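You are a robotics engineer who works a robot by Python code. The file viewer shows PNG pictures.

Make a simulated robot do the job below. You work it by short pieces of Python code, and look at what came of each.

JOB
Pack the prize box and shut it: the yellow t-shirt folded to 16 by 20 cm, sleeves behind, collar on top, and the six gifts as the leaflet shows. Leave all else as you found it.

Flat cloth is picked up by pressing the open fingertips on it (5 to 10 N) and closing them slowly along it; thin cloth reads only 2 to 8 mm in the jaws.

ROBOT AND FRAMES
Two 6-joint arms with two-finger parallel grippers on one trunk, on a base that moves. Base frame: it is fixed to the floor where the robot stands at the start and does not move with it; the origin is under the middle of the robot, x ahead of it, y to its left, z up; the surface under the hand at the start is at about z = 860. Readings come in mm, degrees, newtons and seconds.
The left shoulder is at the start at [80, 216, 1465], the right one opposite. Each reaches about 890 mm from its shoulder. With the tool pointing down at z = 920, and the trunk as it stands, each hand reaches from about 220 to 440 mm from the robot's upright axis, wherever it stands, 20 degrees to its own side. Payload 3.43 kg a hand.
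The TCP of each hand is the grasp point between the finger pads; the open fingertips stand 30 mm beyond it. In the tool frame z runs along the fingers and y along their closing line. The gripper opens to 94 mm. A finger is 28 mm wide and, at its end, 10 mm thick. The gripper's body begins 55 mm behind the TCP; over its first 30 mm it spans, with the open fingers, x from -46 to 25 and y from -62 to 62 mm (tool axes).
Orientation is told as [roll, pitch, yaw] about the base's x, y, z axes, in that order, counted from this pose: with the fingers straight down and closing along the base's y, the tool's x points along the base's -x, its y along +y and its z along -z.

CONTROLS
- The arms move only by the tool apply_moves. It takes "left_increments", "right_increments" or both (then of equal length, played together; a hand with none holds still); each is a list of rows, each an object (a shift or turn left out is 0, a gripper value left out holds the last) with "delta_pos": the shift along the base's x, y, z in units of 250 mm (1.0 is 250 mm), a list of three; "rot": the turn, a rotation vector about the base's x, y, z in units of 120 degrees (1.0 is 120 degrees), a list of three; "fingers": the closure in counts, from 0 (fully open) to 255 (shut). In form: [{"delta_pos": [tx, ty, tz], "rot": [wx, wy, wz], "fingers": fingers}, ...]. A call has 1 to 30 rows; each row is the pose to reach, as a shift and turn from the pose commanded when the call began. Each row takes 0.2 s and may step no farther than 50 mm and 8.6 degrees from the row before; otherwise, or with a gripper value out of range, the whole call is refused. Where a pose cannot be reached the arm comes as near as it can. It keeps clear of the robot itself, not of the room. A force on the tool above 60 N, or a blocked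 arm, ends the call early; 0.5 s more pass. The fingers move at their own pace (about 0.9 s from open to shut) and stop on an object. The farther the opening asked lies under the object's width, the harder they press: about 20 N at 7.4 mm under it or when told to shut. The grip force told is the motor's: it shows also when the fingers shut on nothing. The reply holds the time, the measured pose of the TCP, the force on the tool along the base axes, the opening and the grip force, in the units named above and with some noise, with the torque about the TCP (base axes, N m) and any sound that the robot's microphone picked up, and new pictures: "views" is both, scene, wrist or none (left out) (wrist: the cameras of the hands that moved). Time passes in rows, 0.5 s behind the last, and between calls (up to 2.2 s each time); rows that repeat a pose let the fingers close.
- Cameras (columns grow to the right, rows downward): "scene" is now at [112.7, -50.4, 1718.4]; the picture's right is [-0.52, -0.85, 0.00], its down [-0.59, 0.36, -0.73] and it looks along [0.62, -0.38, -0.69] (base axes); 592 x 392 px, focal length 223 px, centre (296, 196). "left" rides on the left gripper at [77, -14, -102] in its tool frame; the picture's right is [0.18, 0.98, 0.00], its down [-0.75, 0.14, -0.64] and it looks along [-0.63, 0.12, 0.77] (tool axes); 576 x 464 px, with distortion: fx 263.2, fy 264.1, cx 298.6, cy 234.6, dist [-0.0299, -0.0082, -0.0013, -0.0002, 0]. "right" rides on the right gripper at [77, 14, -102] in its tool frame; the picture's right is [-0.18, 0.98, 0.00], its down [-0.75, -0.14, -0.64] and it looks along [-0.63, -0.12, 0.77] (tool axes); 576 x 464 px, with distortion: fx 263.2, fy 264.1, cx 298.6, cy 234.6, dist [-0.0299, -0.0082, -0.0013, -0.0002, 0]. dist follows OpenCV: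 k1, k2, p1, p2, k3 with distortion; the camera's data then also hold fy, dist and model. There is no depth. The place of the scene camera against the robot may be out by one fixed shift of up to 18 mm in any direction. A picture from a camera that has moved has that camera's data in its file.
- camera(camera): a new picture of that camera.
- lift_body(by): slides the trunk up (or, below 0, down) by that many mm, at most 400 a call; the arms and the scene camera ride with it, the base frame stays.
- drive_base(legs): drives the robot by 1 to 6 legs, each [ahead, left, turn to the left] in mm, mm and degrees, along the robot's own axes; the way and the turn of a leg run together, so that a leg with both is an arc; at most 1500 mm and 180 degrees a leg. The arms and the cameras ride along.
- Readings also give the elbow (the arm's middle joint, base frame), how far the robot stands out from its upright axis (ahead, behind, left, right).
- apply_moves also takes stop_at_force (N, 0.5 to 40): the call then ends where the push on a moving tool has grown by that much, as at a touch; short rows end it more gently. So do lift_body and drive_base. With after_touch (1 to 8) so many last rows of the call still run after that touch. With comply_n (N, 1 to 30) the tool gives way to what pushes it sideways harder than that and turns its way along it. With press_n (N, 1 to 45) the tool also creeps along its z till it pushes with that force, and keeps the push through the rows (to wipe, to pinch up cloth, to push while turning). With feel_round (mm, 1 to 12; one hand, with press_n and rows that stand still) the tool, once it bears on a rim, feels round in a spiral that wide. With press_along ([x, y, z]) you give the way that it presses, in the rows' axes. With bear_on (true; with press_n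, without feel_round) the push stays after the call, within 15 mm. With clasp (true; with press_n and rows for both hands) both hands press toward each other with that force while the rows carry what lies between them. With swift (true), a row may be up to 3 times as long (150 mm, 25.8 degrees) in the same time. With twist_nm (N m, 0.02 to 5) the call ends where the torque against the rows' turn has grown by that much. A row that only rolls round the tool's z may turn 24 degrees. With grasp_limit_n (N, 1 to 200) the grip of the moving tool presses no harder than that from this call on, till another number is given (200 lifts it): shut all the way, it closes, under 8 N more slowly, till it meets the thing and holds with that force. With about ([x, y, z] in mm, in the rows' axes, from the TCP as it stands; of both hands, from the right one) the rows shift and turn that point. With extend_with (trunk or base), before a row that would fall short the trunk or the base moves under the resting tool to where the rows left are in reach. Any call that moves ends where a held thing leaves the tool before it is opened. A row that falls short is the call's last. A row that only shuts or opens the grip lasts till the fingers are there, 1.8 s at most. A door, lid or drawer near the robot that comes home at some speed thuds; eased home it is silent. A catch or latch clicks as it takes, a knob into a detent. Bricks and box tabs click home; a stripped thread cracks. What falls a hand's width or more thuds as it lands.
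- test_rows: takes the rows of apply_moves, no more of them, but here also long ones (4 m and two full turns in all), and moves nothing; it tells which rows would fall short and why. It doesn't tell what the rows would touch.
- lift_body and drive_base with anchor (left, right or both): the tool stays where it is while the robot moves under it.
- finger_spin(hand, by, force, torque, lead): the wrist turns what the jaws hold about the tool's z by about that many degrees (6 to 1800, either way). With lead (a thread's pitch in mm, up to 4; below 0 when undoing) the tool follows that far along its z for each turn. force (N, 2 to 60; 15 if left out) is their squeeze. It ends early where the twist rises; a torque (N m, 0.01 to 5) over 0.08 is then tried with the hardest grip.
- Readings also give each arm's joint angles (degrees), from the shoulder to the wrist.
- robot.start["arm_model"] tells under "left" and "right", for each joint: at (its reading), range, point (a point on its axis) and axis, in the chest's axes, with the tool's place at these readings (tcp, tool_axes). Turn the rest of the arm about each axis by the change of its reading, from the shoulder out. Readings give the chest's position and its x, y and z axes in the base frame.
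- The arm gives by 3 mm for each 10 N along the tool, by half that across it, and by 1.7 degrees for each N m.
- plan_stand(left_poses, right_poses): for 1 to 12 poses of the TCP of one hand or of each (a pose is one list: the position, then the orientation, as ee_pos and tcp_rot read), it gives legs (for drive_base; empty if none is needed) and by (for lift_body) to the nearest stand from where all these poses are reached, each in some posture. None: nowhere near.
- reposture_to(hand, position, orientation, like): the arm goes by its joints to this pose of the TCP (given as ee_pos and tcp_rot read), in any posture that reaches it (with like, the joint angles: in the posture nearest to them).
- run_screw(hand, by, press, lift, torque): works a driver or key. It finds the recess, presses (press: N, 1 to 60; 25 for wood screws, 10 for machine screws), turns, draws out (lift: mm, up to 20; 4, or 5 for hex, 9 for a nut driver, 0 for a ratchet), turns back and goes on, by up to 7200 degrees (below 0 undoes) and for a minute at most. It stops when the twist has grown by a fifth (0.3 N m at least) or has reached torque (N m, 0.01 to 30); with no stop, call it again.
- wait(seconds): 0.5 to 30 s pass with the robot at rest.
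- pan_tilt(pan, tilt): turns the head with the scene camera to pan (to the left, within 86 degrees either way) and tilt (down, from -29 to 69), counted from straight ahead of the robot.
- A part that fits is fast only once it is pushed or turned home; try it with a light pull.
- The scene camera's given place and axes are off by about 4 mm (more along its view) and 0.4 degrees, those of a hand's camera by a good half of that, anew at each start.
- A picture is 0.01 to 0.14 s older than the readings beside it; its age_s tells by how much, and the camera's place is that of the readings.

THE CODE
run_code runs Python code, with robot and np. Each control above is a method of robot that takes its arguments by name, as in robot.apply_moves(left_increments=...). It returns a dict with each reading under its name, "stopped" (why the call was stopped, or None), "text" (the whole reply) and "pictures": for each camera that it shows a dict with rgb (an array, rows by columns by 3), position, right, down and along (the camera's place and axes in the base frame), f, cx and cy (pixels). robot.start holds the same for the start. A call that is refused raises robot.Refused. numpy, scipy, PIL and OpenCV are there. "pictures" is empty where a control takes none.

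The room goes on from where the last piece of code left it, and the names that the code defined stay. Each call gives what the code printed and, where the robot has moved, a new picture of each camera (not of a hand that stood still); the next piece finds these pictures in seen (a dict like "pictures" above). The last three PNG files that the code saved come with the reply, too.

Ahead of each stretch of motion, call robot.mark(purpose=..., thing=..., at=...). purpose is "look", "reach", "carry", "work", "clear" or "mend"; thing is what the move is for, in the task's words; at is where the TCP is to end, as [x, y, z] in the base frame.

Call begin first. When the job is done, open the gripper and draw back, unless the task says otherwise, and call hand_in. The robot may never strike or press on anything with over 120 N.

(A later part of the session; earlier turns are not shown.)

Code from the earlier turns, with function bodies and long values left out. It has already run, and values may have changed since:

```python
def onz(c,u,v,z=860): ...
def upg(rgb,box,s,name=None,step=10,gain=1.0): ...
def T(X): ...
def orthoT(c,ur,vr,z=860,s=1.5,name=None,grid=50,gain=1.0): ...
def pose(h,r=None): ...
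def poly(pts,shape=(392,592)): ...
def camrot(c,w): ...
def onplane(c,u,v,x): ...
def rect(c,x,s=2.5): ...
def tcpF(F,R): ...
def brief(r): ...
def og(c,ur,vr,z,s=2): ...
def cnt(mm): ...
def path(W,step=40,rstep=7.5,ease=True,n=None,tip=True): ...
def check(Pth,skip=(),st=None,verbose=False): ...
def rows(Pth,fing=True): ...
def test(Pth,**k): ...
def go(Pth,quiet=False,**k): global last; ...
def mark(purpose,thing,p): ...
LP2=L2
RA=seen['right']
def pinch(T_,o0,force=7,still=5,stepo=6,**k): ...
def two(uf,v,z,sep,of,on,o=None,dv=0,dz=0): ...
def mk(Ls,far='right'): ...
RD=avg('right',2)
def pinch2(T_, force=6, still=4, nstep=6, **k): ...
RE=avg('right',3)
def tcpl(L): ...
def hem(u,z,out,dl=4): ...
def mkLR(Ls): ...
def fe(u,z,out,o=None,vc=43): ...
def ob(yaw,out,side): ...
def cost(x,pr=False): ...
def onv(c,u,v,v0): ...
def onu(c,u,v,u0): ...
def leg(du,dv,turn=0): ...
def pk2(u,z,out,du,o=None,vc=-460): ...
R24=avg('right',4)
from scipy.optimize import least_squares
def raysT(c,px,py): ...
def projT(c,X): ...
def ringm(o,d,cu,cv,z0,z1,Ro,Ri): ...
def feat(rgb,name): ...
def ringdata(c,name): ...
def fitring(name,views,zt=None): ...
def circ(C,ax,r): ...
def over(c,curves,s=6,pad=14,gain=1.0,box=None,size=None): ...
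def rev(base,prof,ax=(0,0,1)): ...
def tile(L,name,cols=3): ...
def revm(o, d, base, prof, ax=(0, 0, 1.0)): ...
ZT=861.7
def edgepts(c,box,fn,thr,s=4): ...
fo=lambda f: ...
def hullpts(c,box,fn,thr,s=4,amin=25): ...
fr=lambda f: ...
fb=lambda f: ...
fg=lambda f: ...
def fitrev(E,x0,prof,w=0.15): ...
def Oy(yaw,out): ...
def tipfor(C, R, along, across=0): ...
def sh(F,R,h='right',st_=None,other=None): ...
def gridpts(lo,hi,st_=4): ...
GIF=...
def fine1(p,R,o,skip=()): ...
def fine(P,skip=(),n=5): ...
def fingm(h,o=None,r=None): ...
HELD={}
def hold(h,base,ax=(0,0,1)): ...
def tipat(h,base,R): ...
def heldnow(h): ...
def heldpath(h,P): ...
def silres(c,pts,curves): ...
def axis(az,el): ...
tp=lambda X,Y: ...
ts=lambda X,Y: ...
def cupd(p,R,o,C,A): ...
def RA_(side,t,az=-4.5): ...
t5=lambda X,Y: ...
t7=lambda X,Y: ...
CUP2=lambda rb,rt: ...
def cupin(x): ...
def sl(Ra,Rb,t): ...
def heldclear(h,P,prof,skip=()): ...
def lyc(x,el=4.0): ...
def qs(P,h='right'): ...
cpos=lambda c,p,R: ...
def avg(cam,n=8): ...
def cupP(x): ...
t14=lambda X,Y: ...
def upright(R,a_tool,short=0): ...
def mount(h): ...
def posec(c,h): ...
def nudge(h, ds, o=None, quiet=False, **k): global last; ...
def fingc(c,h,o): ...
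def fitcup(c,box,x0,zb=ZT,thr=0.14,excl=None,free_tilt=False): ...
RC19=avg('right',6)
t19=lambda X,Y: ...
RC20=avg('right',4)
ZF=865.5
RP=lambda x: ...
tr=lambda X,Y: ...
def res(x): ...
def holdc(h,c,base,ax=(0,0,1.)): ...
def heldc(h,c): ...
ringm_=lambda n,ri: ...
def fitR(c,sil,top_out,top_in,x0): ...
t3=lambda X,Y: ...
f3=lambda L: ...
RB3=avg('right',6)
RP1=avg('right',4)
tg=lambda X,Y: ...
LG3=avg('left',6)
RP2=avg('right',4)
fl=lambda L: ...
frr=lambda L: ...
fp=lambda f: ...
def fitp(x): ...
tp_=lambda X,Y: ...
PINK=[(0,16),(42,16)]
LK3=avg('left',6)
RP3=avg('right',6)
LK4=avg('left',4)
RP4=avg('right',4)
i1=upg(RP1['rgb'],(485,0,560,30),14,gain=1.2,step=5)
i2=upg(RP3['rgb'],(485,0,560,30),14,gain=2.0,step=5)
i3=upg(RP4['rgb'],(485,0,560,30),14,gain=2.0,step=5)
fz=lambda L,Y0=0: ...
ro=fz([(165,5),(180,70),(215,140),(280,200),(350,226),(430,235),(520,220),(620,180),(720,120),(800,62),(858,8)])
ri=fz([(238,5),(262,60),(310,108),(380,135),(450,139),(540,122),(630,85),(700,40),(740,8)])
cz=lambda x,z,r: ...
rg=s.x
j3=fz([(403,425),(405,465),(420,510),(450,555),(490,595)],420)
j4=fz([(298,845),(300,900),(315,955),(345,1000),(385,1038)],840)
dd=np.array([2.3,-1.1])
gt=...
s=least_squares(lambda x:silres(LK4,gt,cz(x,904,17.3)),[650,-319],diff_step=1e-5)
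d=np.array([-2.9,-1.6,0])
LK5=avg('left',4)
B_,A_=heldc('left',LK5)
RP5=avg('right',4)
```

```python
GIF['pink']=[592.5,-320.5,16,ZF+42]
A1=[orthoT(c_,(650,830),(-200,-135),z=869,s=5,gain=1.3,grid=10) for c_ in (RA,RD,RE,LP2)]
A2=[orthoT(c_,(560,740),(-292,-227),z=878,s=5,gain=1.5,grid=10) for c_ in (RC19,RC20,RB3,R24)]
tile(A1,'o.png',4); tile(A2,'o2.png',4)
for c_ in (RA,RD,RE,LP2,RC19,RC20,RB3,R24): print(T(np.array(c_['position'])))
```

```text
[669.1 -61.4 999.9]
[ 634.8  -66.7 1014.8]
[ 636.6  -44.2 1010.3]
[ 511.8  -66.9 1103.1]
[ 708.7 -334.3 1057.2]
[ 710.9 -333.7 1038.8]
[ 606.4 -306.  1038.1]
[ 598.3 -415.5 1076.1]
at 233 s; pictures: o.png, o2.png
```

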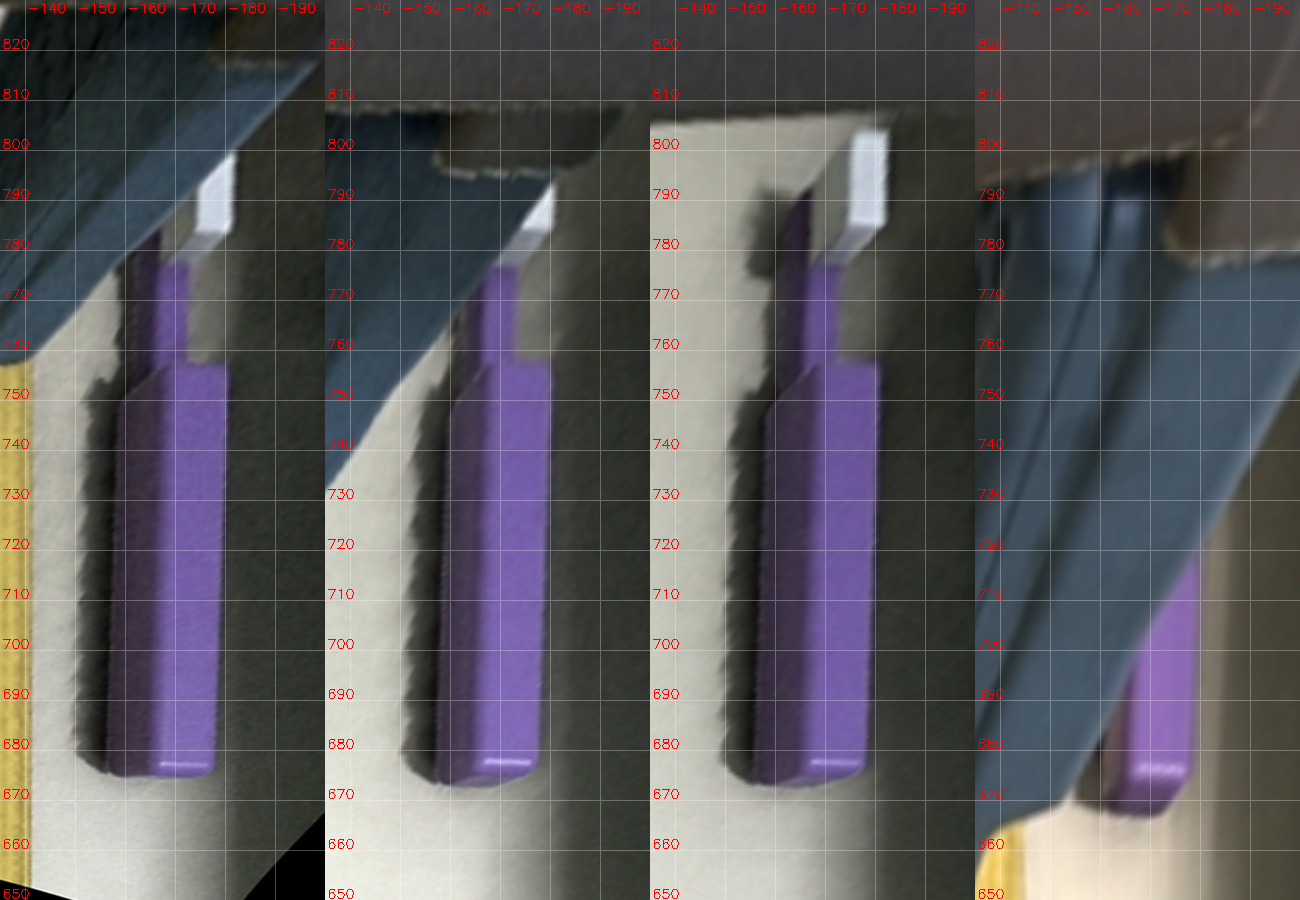

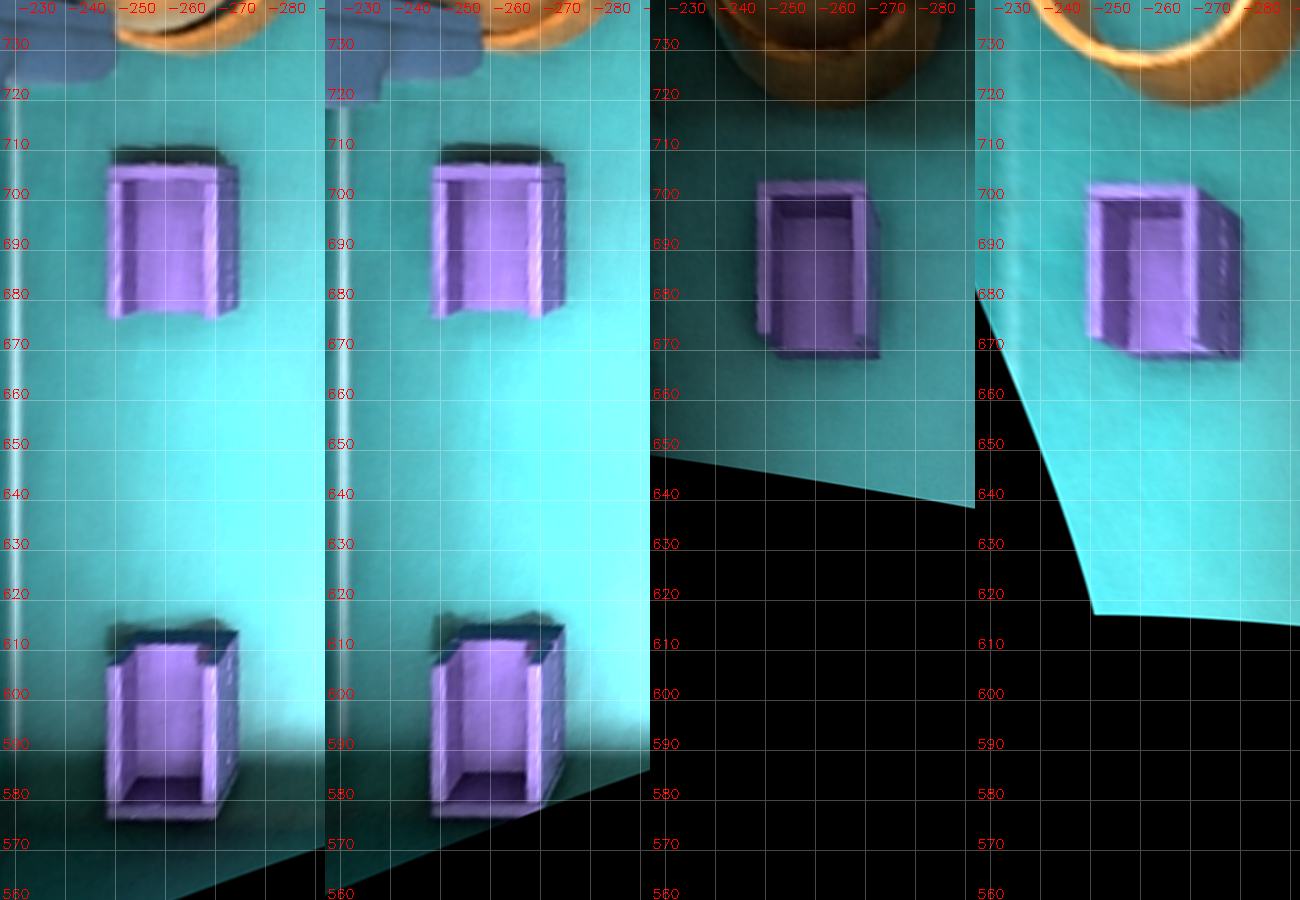

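```python
Rt=Oy(-1.7,5); Ft=np.array([724,-166.5,865.5])
p,R=pose('left'); F0=p+30*R[:,2]
sh(Ft,Rt,'left'); fine({'left':tcpl([(Ft,Rt,24)])}); sh((630,-256,873),Oy(0,5),'left'); fine({'left':tcpl([((630,-256,873),Oy(0,5),20)])})
W=[(F0+[0,0,30],R,38),((610,-290,952),Oy(0,13),36),((655,-215,960),Oy(-1,11),32),((705,-170,935),Oy(-1.7,7),28),(Ft-32*Rt[:,2],Rt,26)]
P=path({'left':W},step=36)
P['left']=[(p,R,37.5)]+P['left']
test(P); fine(P); print([(p_+30*R_[:,2]).round().tolist() for p_,R_,o in P['left']])
```

```text
[ 724. -166.  866.] l [-27.  42.  32.  -1. -69.  17.] mg 5 D 674| r [ 19.   3. 110.   2. -99.  -9.] mg 16 D 453| [('l-lid1', 29), ('l-lid2', 37), ('r-board', 56)]
 fine left [('floor', (2.3, 0)), ('left', (13.0, 0)), ('cup', (28.5, 0)), ('lid', (33.9, 0)), ('back', (37.0, 0))]
[ 630 -256  873] l [-40.  28.  59.  -3. -82.  31.] mg 27 D 629| r [ 19.   3. 110.   2. -99.  -9.] mg 16 D 453| [('r-board', 56), ('r-post', 68), ('l-chest', 78)]
 fine left [('left', (4.5, 0)), ('floor', (9.8, 0)), ('green', (18.9, 0)), ('Rgreen', (20.1, 0)), ('Rpink', (23.0, 0))]
rows 11 margins {'left': (np.float64(14.2), 10, [-27.0, 38.0, 0.0, 46.0, -1.0, -79.0, 16.0])} jump 11 [('l-ledge', (28, 8)), ('l-lid1', (34, 10)), ('l-lid2', (39, 10)), ('l-chest', (45, 1))]
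every row is in reach
 fine left [('pink', (1.8, 1)), ('div', (3.7, 0)), ('front', (6.2, 0)), ('Rpink', (10.4, 0)), ('left', (15.2, 7))]
[[592.0, -321.0, 891.0], [592.0, -321.0, 911.0], [598.0, -311.0, 939.0], [613.0, -285.0, 953.0], [628.0, -257.0, 957.0], [645.0, -229.0, 960.0], [665.0, -204.0, 959.0], [687.0, -182.0, 949.0], [708.0, -169.0, 931.0], [718.0, -167.0, 908.0], [721.0, -166.0, 897.0]]
at 233 s; pictures: scene
```

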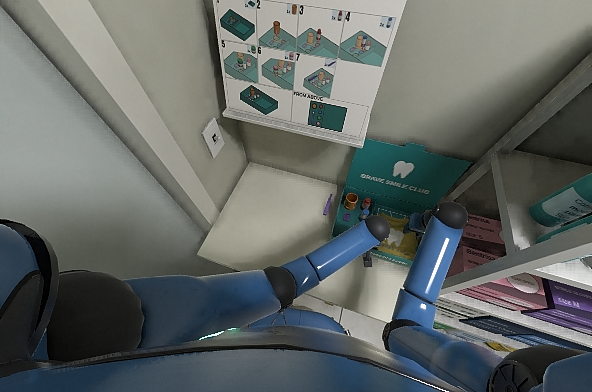

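```python
P['left']=[(p,R,37.5),(p+[0,0,14],R,37.5),(p+[1,0,32],R,37.5)]+path({'left':W},step=36)['left'][1:]
P['left'][3]=(P['left'][3][0]+[0,0,4],)+P['left'][3][1:]
fine(P)
mark('reach','toothbrush',Ft-30*Rt[:,2])
go(P)
LT1=avg('left',6); print(T(np.array(LT1['position'])))
tile([orthoT(LT1,(650,830),(-225,-130),z=z_,s=5,gain=1.5,grid=10) for z_ in (ZT+1,ZT+12)],'o.png',2)
```

```text
fine left [('pink', (2.2, 0)), ('div', (3.7, 0)), ('front', (6.2, 0)), ('Rpink', (10.4, 0)), ('left', (15.2, 8))]
t=236.5 stopped=None stand=[ 120.3 -217.6    9.4 1464.4]
 left: tcp [ 718.2 -166.3  926.1] tip [ 721.1 -166.4  896.2] rpyT [-0.  -5.4 -1.6] F [2.3, 2.4, 1.8] open 27.2 grip 0.1 q [-27.7, 38.0, 0.0, 45.8, -1.5, -78.6, 16.6]
 right: tcp [ 642.5 -477.7  995.9] tip [ 649.7 -477.7  966.8] rpyT [  0.  -13.8  -0. ] F [2.0, 1.2, -0.6] open 32.0 grip 0.0 q [19.4, 3.1, 0.0, 110.0, 2.4, -99.4, -9.1]
 left joints allow a turn about the tool's z of: [180.0, -150.0]
[ 631.3 -178.5 1021.2]
at 237 s; pictures: scene, left, o.png
```

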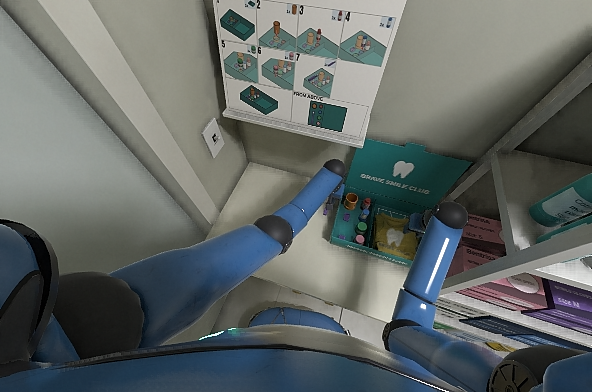

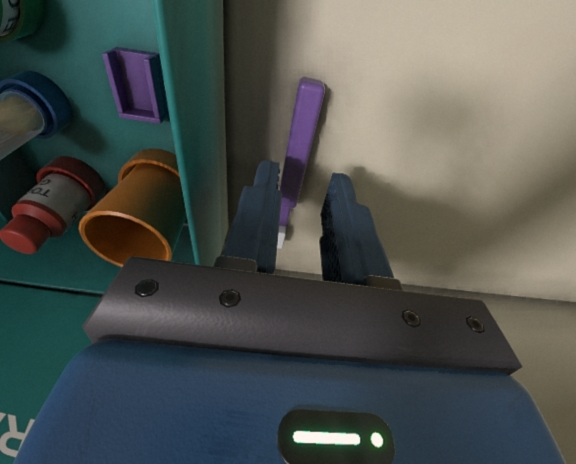

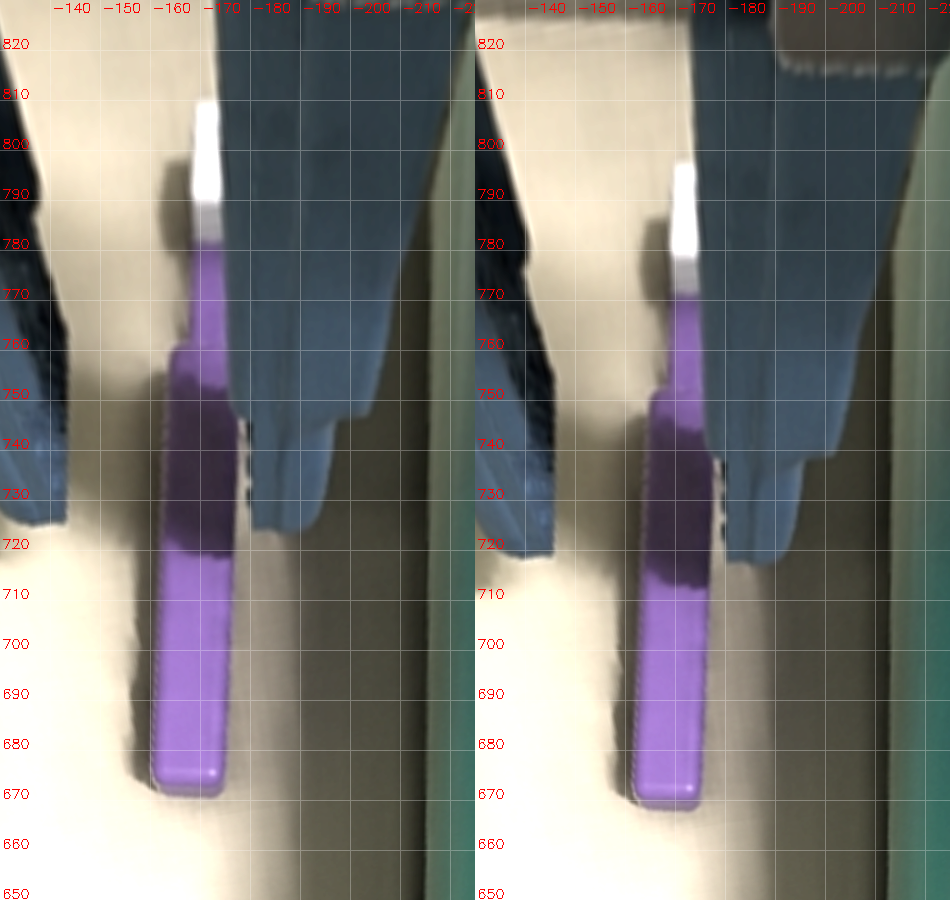

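```python
Rt=Oy(-2.2,5); Ft=np.array([720.5,-171.1,865.6])
P=path({'left':[(Ft-15*Rt[:,2],Rt,24),(Ft,Rt,23)]},step=14); check(P); fine(P,n=3)
go(P,stop_at_force=6)
nudge('left',[(0,0,0)],0,grasp_limit_n=12)
LT2=avg('left',6); print(T(np.array(LT2['position'])))
tile([orthoT(LT2,(650,830),(-225,-130),z=z_,s=5,gain=1.5,grid=10) for z_ in (ZT+1,ZT+12)],'o.png',2)
```

```text
rows 4 margins {'left': (np.float64(5.6), 3, [-28.0, 42.0, 0.0, 33.0, -1.0, -70.0, 17.0])} jump 4 [('l-lid1', (31, 3)), ('l-lid2', (40, 3)), ('r-board', (56, 0)), ('l-ledge', (64, 0))]
 fine left [('floor', (2.4, 3)), ('left', (11.7, 1)), ('cup', (28.0, 3))]
t=238.2 stopped=None stand=[ 120.7 -217.6    9.4 1464.4]
 left: tcp [ 717.7 -170.5  895.6] tip [ 720.3 -170.7  865.7] rpyT [-0.2 -4.9 -2.1] F [0.1, 0.9, 2.3] open 24.0 grip 0.1 q [-28.0, 41.7, 0.0, 33.3, -1.2, -70.2, 16.6]
 right: tcp [ 642.8 -477.8  995.7] tip [ 649.9 -477.8  966.6] rpyT [  0.  -13.8  -0. ] F [2.1, 1.2, -0.7] open 32.0 grip 0.1 q [19.4, 3.1, 0.0, 110.0, 2.4, -99.4, -9.1]
 left joints allow a turn about the tool's z of: [180.0, -150.0]
t=239.4 stopped=None stand=[ 120.4 -217.6    9.4 1464.4]
 left: tcp [ 717.8 -171.   896. ] tip [ 720.3 -171.2  866.1] rpyT [-0.2 -4.9 -2. ] F [1.1, 1.5, 4.6] open 13.2 grip 11.6 q [-28.0, 41.8, 0.0, 33.1, -1.2, -70.1, 16.7]
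 right: tcp [ 642.6 -477.7  995.8] tip [ 649.8 -477.7  966.7] rpyT [  0.  -13.8  -0. ] F [1.9, 1.2, -0.6] open 32.0 grip 0.1 q [19.4, 3.1, 0.0, 110.0, 2.4, -99.4, -9.1]
 left joints allow a turn about the tool's z of: [180.0, -150.0]
[ 631.3 -182.1  991.6]
at 239 s; pictures: scene, left, o.png
```

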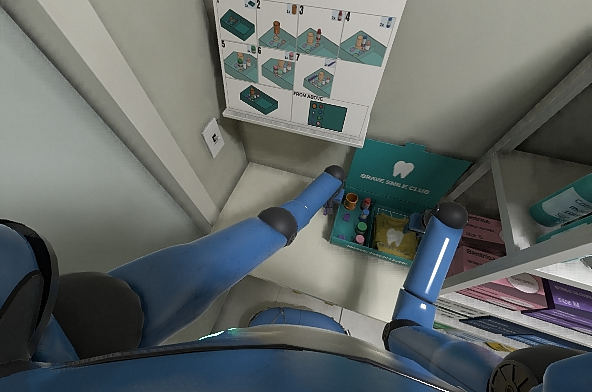

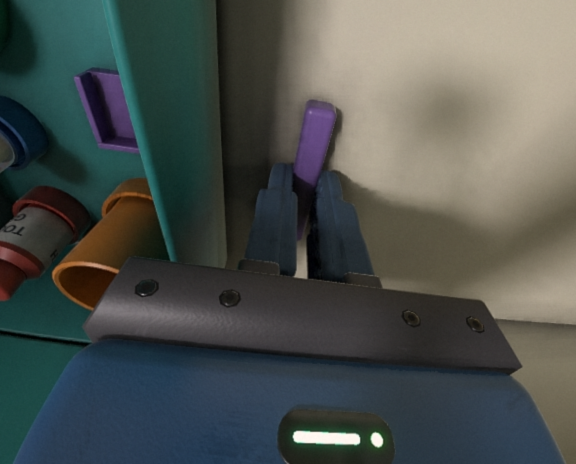

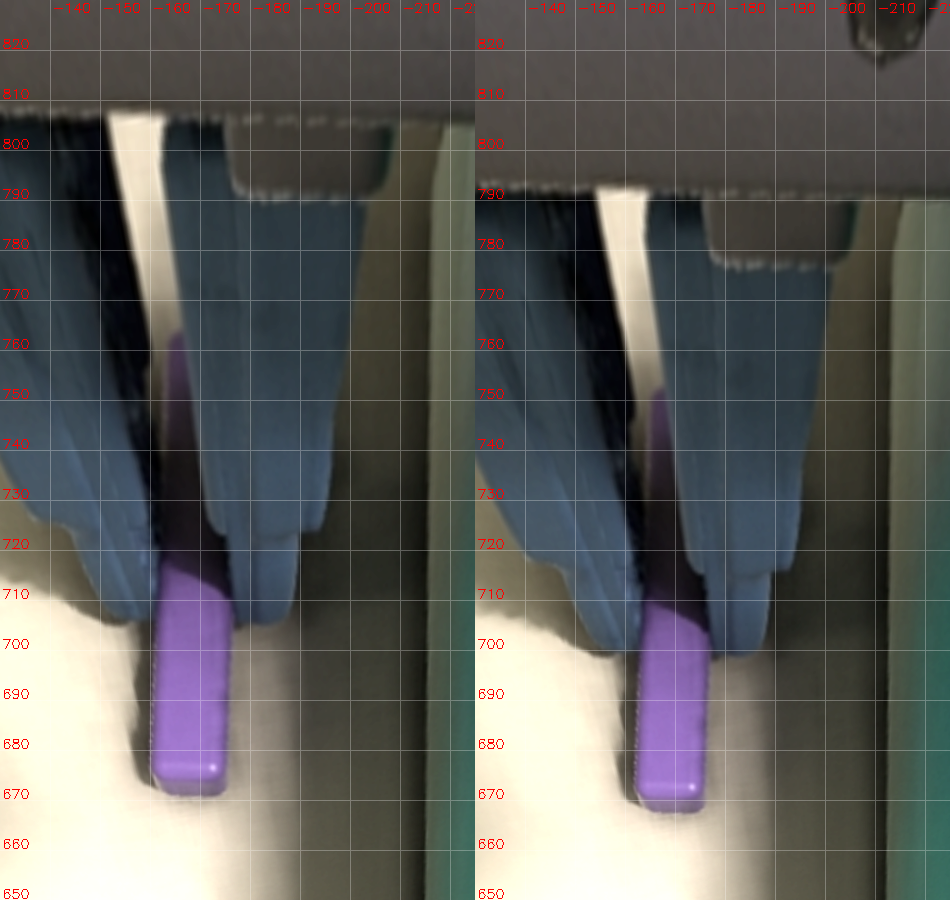

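```python
holdc('left',LT2,(670.4,-169.2,ZT),axis(-2.0,0))
Rt0=Oy(0,5)
W=[((663,-169,895),Oy(-2,6)),((632,-176,944),Oy(-1.5,9)),((600,-222,956),Oy(-0.5,10)),((584,-254,935),Oy(0,7)),((579.5,-256,884.5),Rt0)]
P=path({'left':[(tipat('left',w,R_),R_,0) for w,R_ in W]},step=32)
test(P); fine({'left':[(p_,R_,13.2) for p_,R_,o in P['left']]}); heldpath('left',P)
print([(p_+R_@(HELD['left'][0]+121*HELD['left'][1])).round().astype(int).tolist() for p_,R_,o in P['left']])
tile([orthoT(LT1,(660,730),(-290,-225),z=879,s=8,gain=2,grid=10),orthoT(LG3,(660,730),(-290,-225),z=879,s=8,gain=2.5,grid=10)],'o.png',2)
```

```text
held [49.5  0.8 30.6] [-0.996 -0.005  0.085]
rows 10 margins {'left': (np.float64(12.3), 0, [-28.0, 38.0, 0.0, 43.0, -1.0, -76.0, 17.0])} jump 13 [('l-ledge', (32, 2)), ('l-lid1', (35, 0)), ('l-lid2', (42, 0)), ('r-board', (56, 0))]
every row is in reach
 fine left [('left', (9.2, 9)), ('floor', (19.9, 0)), ('green', (22.2, 9)), ('Rgreen', (27.7, 9)), ('pink', (28.3, 9))]
 held base [[668, -169, 878], [659, -169, 904], [646, -172, 929], [627, -179, 947], [611, -202, 954], [597, -228, 955], [586, -250, 942], [581, -255, 916], [580, -256, 894], [580, -256, 885]]
[[789, -174, 879], [780, -174, 908], [767, -176, 935], [748, -183, 956], [732, -204, 964], [718, -229, 966], [707, -251, 948], [702, -256, 918], [701, -256, 895], [700, -257, 885]]
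at 239 s; pictures: scene, o.png
```

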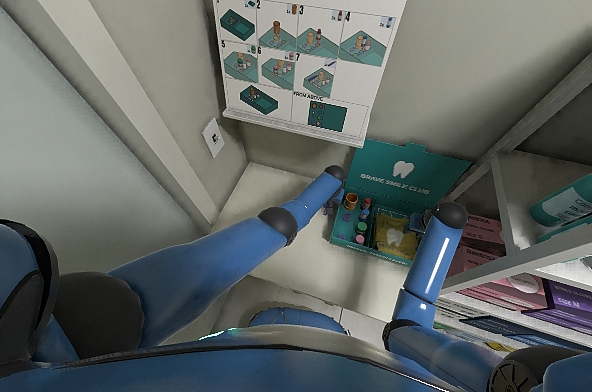

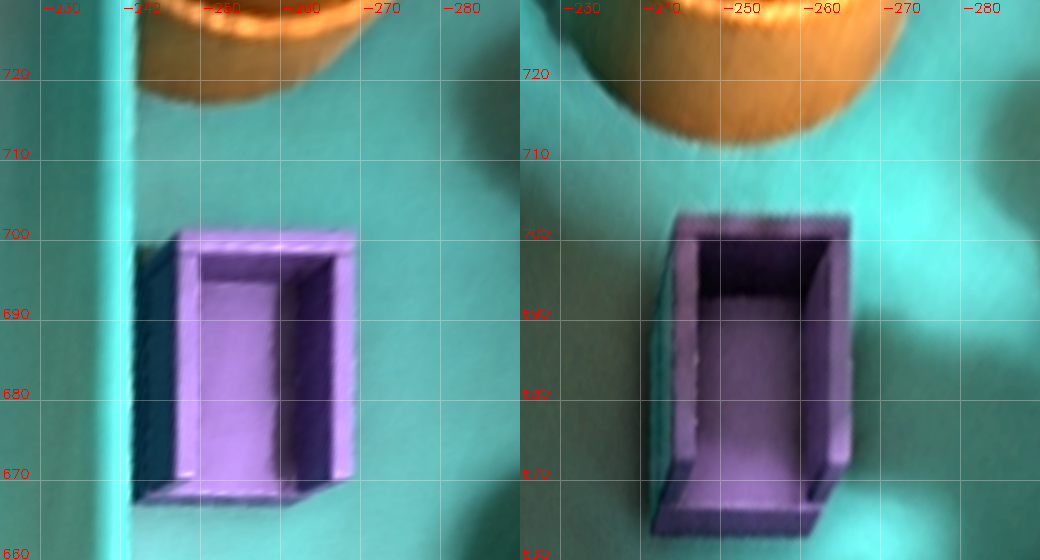

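```python
W[3]=((582,-255,935),Oy(0,7)); W[4]=((576.5,-257.3,885),Rt0)
P=path({'left':[(tipat('left',w,R_),R_,0) for w,R_ in W]},step=32)
mark('carry','toothbrush',tipat('left',(576,-257.3,869.5),Rt0)-30*Rt0[:,2])
go(P)
LT3=avg('left',6); B_,A_=heldc('left',LT3); print(B_,A_,T(np.array(LT3['position'])))
RP6=avg('right',6)
tile([orthoT(LT3,(560,720),(-290,-225),z=z_,s=6,gain=2.2,grid=10) for z_ in (879,B_[2]+12)]+[orthoT(RP6,(560,720),(-290,-225),z=879,s=6,gain=1.5,grid=10)],'o.png',3)
```

```text
t=242.0 stopped=None stand=[ 120.6 -217.7    9.4 1464.4]
 left: tcp [ 622.9 -258.1  919.5] tip [ 625.5 -258.1  889.6] rpyT [ 0.  -5.  -0.3] F [1.7, 2.4, 2.2] open 13.2 grip 11.5 q [-40.8, 27.1, 0.0, 63.3, -2.6, -86.1, 30.9]
 right: tcp [ 642.7 -477.8  995.7] tip [ 649.8 -477.8  966.6] rpyT [  0.  -13.8  -0. ] F [2.1, 1.3, -0.7] open 32.0 grip 0.1 q [19.4, 3.1, 0.0, 110.0, 2.4, -99.4, -9.1]
 left joints allow a turn about the tool's z of: [200.0, -140.0]
[ 575.60380841 -257.58898023  885.26603854] [ 1.00002196 -0.00424288  0.00252835] [ 536.6 -272.2 1015. ]
at 242 s; pictures: scene, left, o.png
```

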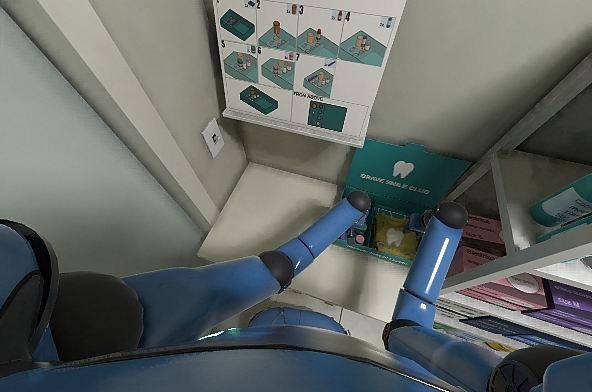

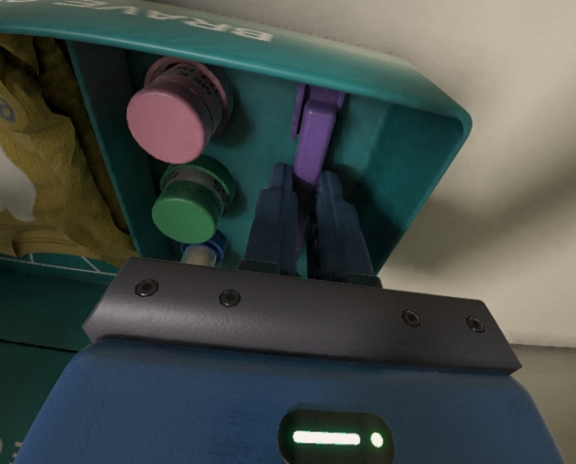

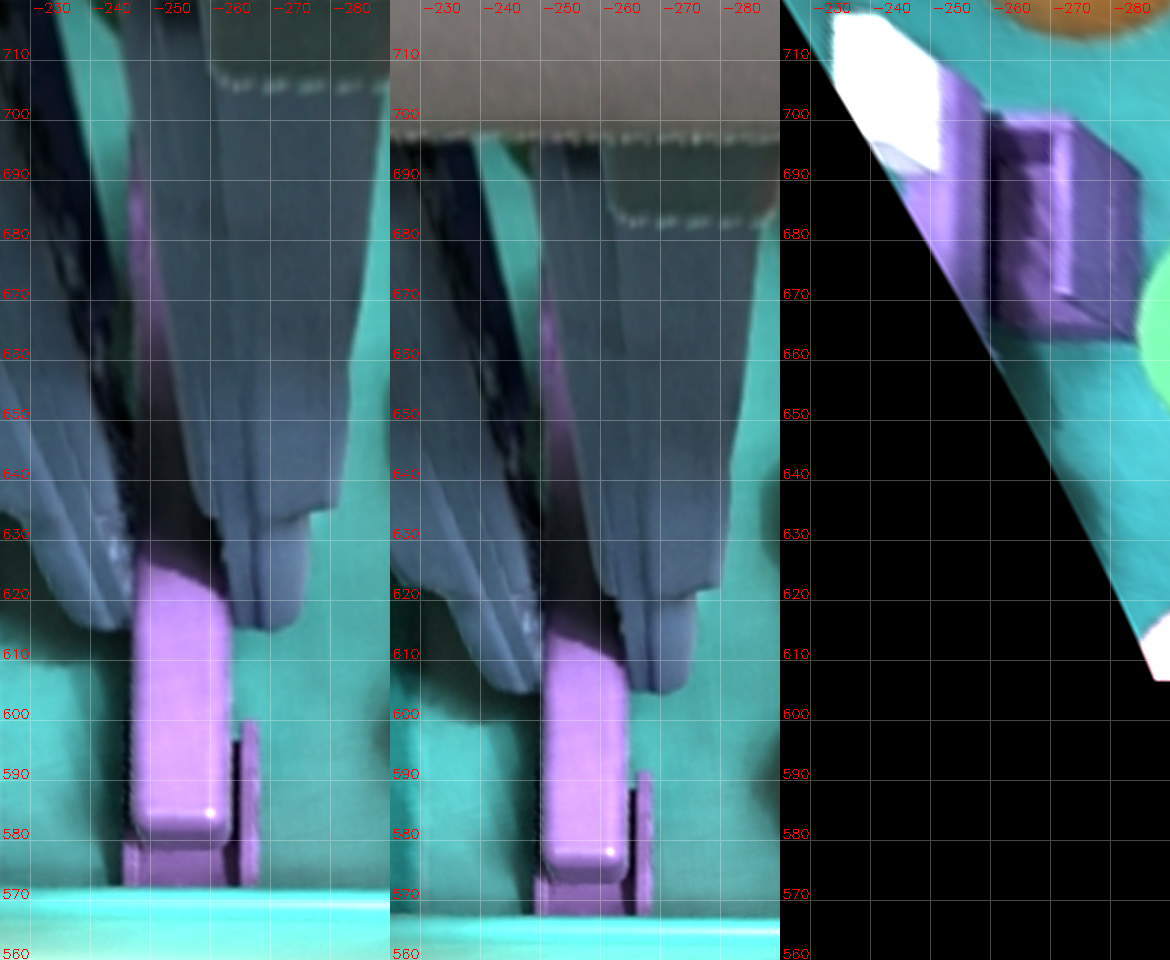

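```python
d=np.array([-0.8,0.2,0])
nudge('left',[d+[0,0,-3],d+[0,0,-7],d+[0,0,-11],d+[0,0,-14.5],d+[0,0,-17],d+[0,0,-18.5]],stop_at_force=5)
LT4=avg('left',4); B_,A_=heldc('left',LT4); print(B_,A_)
RP7=avg('right',4)
tile([upg(LT4['rgb'],(265,85,365,200),7,gain=2.2),upg(RP7['rgb'],(500,50,576,160),7,gain=1.4)],'o.png',2)
```

```text
t=243.6 stopped=stopped in row 5 (left hand): the force on the tool changed by as much as was asked; the commanded pose now lies on the row's line, as far along as the tool got stand=[ 120.6 -217.6    9.4 1464.3]
 left: tcp [ 622.6 -258.   908.7] tip [ 625.4 -258.   878.8] rpyT [ 0.  -5.4 -0.4] F [0.7, -0.1, 1.9] open 13.2 grip 11.5 q [-40.9, 27.1, 0.0, 61.4, -2.8, -83.8, 31.0]
 right: tcp [ 642.6 -477.7  995.7] tip [ 649.8 -477.7  966.6] rpyT [  0.  -13.8  -0. ] F [1.8, 1.4, -0.2] open 32.0 grip 0.1 q [19.4, 3.1, 0.0, 110.0, 2.4, -99.5, -9.1]
 left joints allow a turn about the tool's z of: [200.0, -140.0]
 stopped in row 5 (left hand): the force on the tool changed by as much as was asked; the commanded pose now lies on the row's line, as far along as the tool got
[ 575.4610997  -257.32562246  873.90260363] [ 0.9999661  -0.00551888  0.00876282]
at 244 s; pictures: scene, left, o.png
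```

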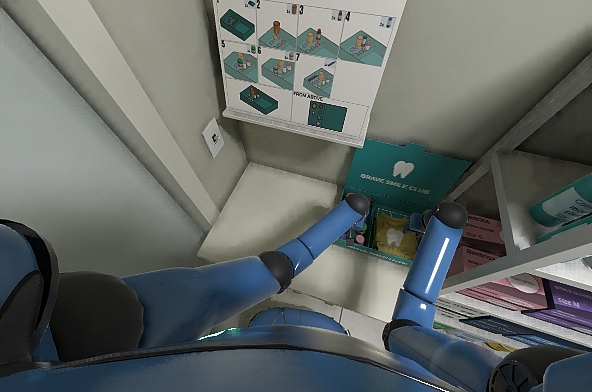

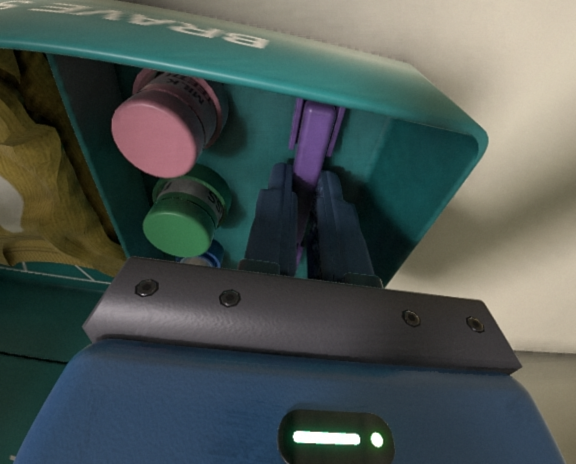

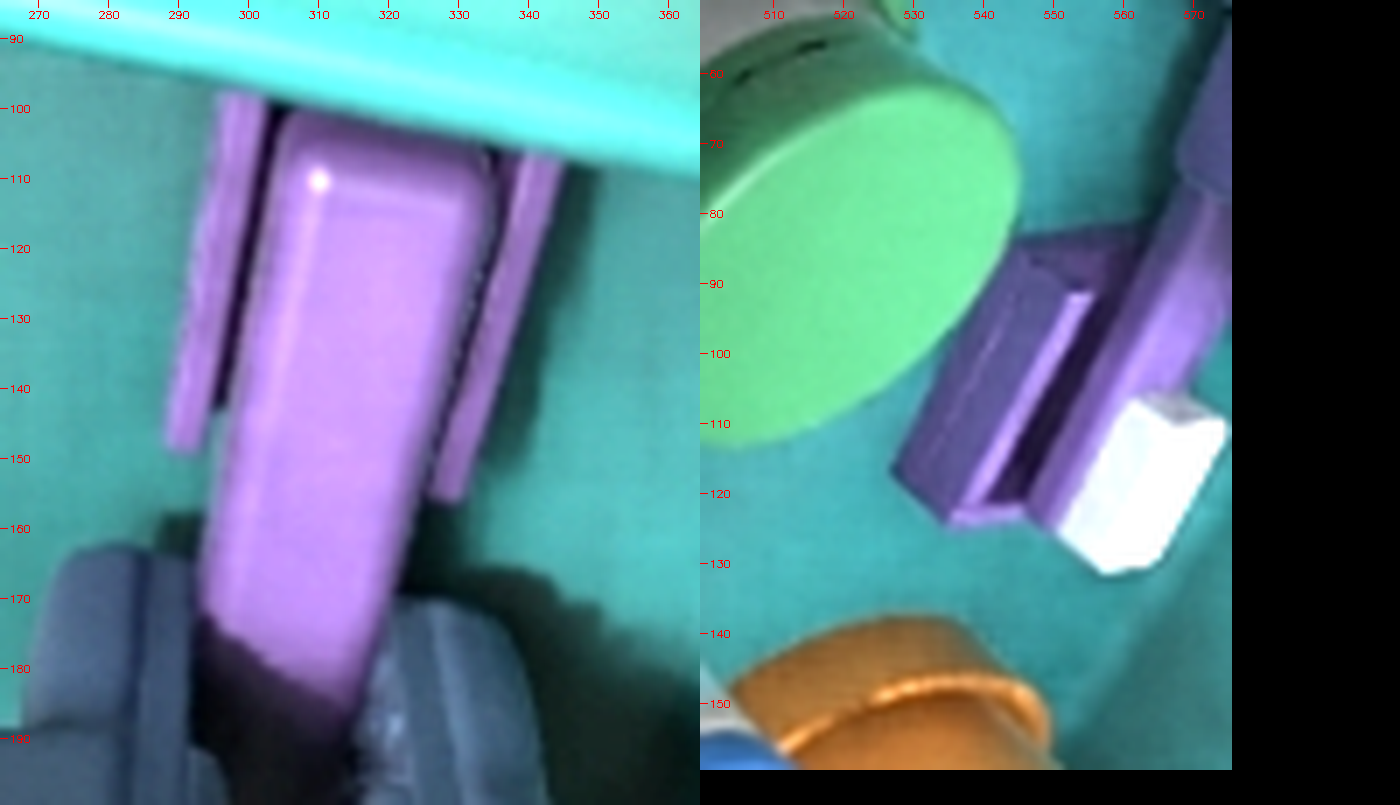

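```python
tile([orthoT(RP7,(660,720),(-290,-230),z=878.5,s=10,gain=1.4,grid=5),orthoT(RP2,(660,720),(-290,-230),z=878.5,s=10,gain=1.4,grid=5) ,orthoT(RP1,(660,720),(-290,-230),z=878.5,s=10,gain=1.4,grid=5),orthoT(LT4,(560,620),(-285,-225),z=879,s=10,gain=2.2,grid=5),orthoT(RC20,(565,625),(-290,-230),z=878,s=10,gain=1.5,grid=5),orthoT(RC20,(660,720),(-290,-230),z=878,s=10,gain=1.5,grid=5)],'o.png',3)
print(T(np.array(LT4['position'])),T(np.array(RP7['position'])))
```

```text
[ 535.7 -271.9 1003.4] [ 544.5 -462.3 1076.1]
at 244 s; pictures: o.png
```

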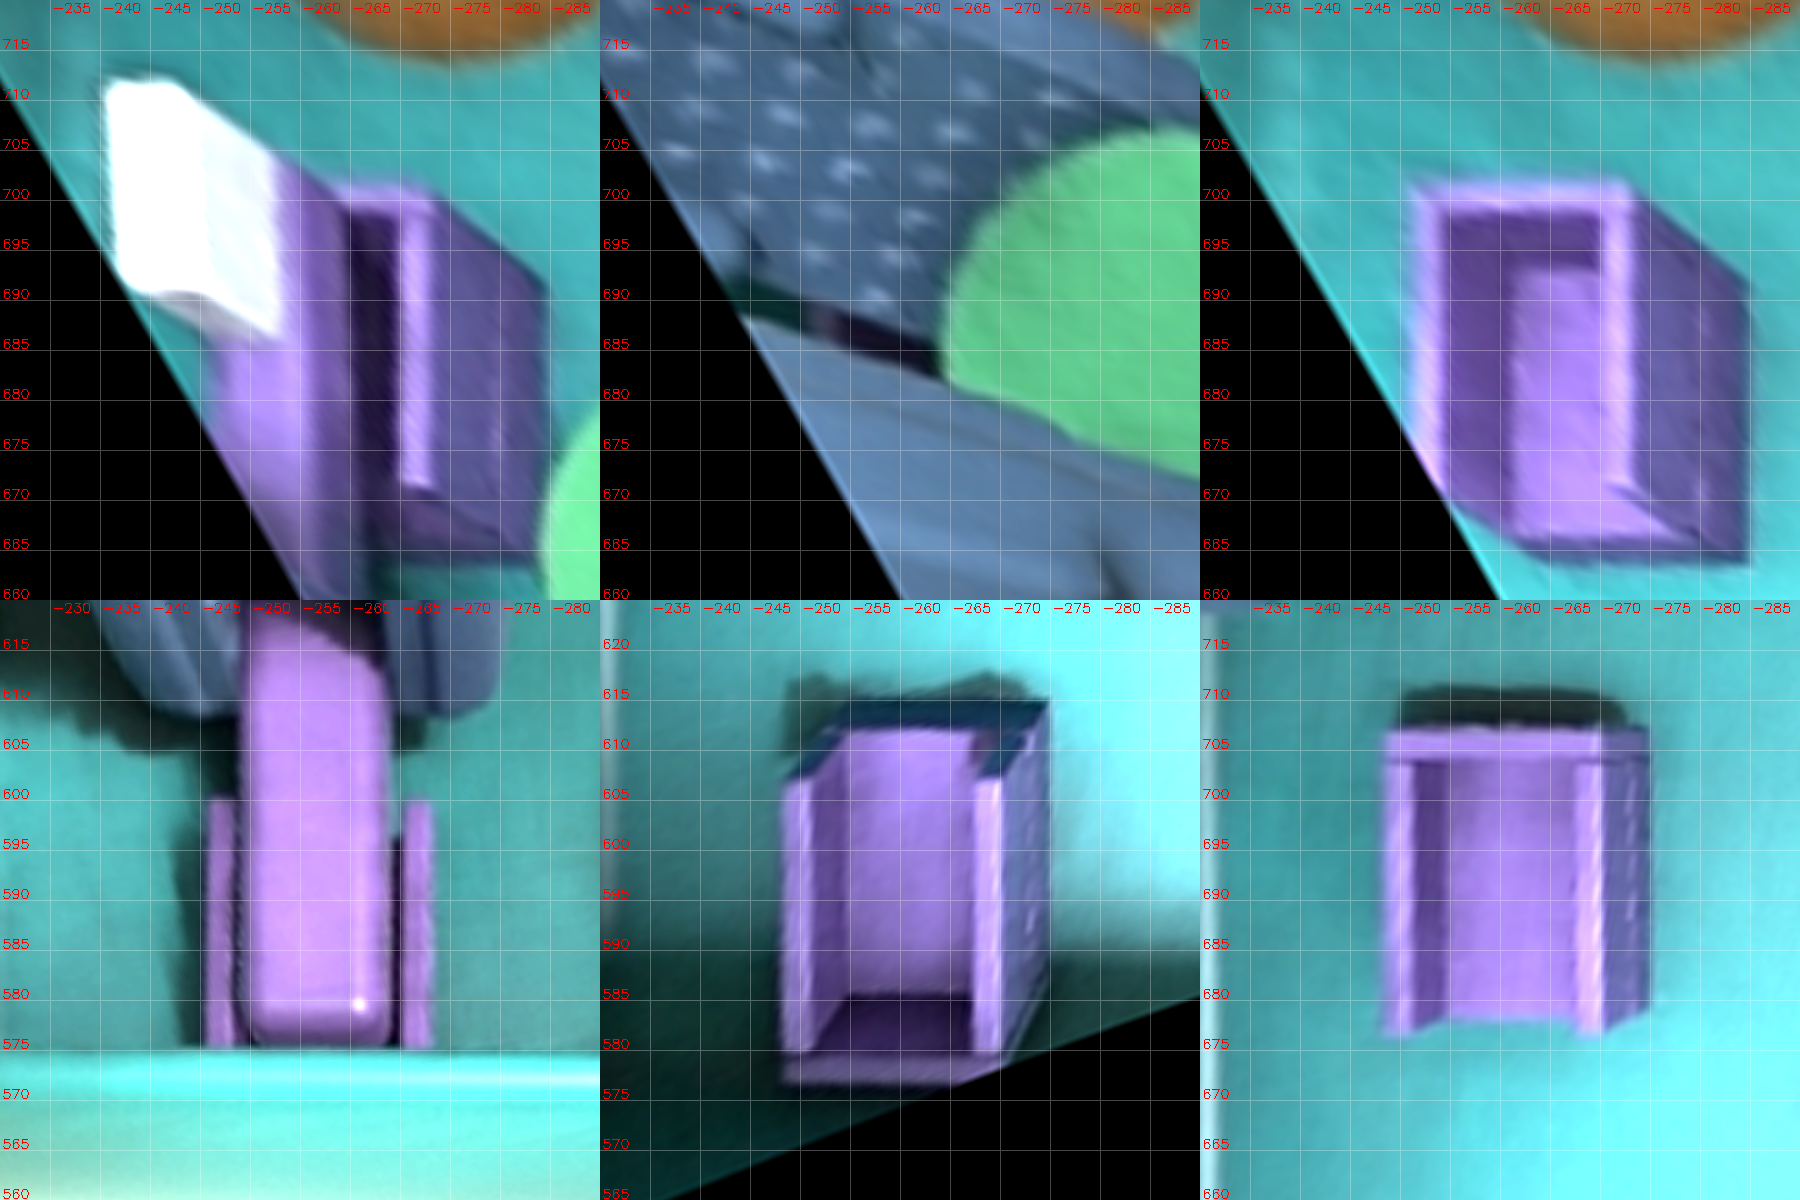

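```python
d=np.array([-2.3,-0.2,0])
nudge('left',[d*0.5+[0,0,0.7],d+[0,0,0.7],d+[0,0,-2],d+[0,0,-4.5],d+[0,0,-6.5]],stop_at_force=5)
LT5=avg('left',4); B_,A_=heldc('left',LT5); print(B_,A_)
RP8=avg('right',4)
tile([upg(LT5['rgb'],(265,85,365,200),7,gain=2.2),upg(RP8['rgb'],(500,50,576,160),7,gain=1.4)],'o.png',2)
```

```text
t=245.1 stopped=stopped in row 5 (left hand): the force on the tool changed by as much as was asked; the commanded pose now lies on the row's line, as far along as the tool got stand=[ 120.5 -217.6    9.4 1464.3]
 left: tcp [ 620.1 -258.   906.6] tip [ 622.7 -258.   876.7] rpyT [-0.1 -4.9 -0.4] F [1.2, 0.5, 2.4] open 13.2 grip 11.3 q [-40.8, 27.0, 0.0, 61.2, -2.4, -83.9, 30.9]
 right: tcp [ 642.6 -477.8  995.8] tip [ 649.7 -477.8  966.7] rpyT [  0.  -13.8  -0. ] F [2.1, 1.7, 0.0] open 32.0 grip 0.0 q [19.4, 3.1, 0.0, 110.0, 2.4, -99.5, -9.1]
 left joints allow a turn about the tool's z of: [200.0, -140.0]
 stopped in row 5 (left hand): the force on the tool changed by as much as was asked; the commanded pose now lies on the row's line, as far along as the tool got
[ 572.63488882 -257.49278372  872.34071657] [ 9.99997101e-01 -5.79468659e-03  4.67645193e-04]
at 245 s; pictures: scene, o.png
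```

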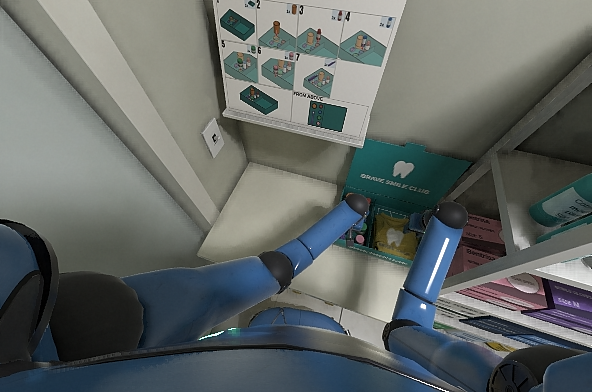

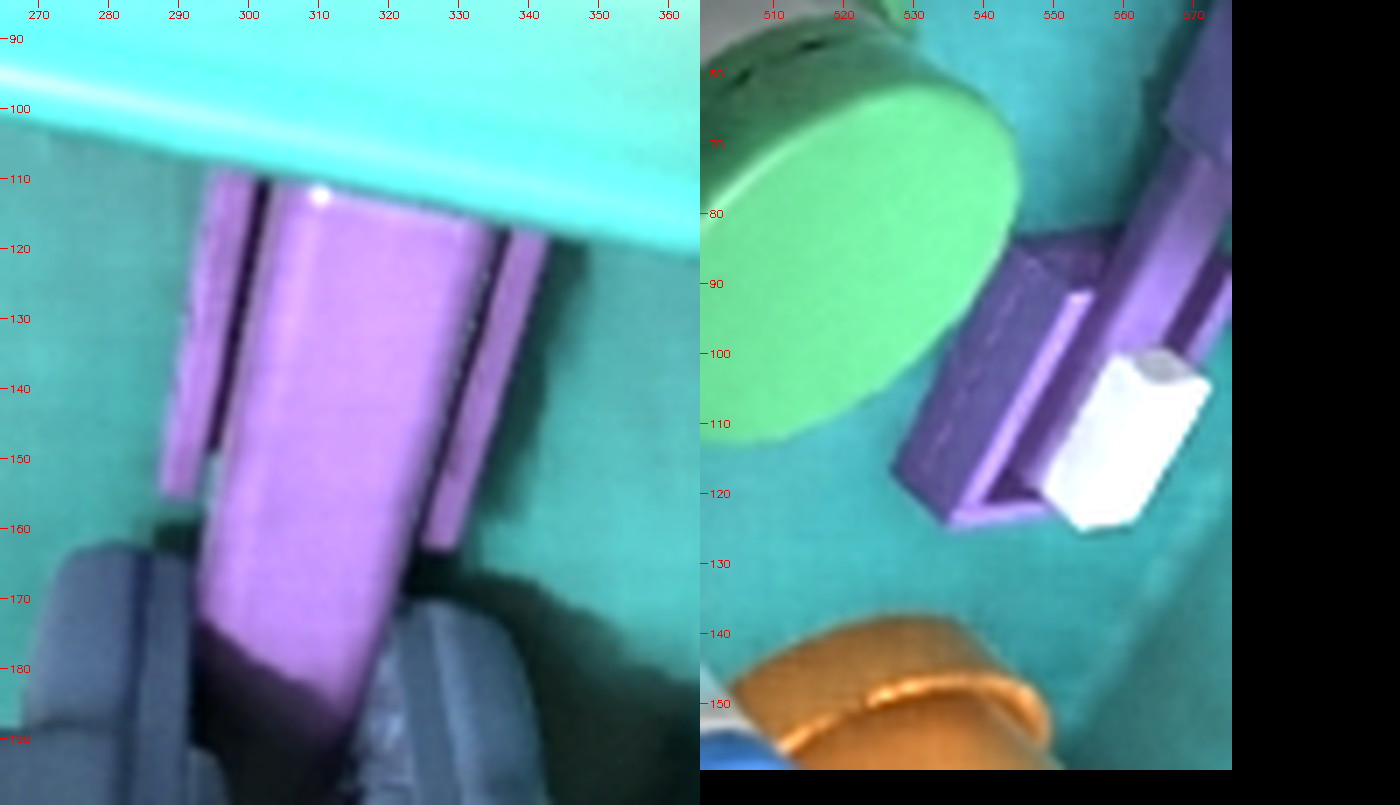

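```python
mark('clear','toothbrush',(640,-257,975))
nudge('left',[(0,0,0),(0,0,10),(4,0,32),(14,1,58),(20,2,68)],[21,21,21,21,21])
LT6=avg('left',6); RP9=avg('right',6); print(T(np.array(LT6['position'])))
tile([upg(LT6['rgb'],(255,50,375,200),6,gain=1.8),upg(RP9['rgb'],(500,20,576,160),6,gain=1.3)],'o.png',2)
```

```text
t=246.8 stopped=None stand=[ 120.7 -217.6    9.4 1464.4]
 left: tcp [ 640.1 -255.7  974.9] tip [ 642.7 -255.9  945. ] rpyT [-0.2 -4.9 -0.4] F [-0.3, 0.5, 0.1] open 21.2 grip 0.0 q [-39.5, 29.4, 0.0, 69.5, -2.3, -94.5, 29.2]
 right: tcp [ 642.7 -477.7  995.7] tip [ 649.9 -477.7  966.6] rpyT [  0.  -13.8  -0. ] F [2.0, 1.6, -0.2] open 32.0 grip 0.1 q [19.4, 3.1, 0.0, 110.0, 2.4, -99.5, -9.1]
 left joints allow a turn about the tool's z of: [200.0, -140.0]
[ 554.1 -269.5 1070.6]
at 247 s; pictures: scene, left, o.png
```

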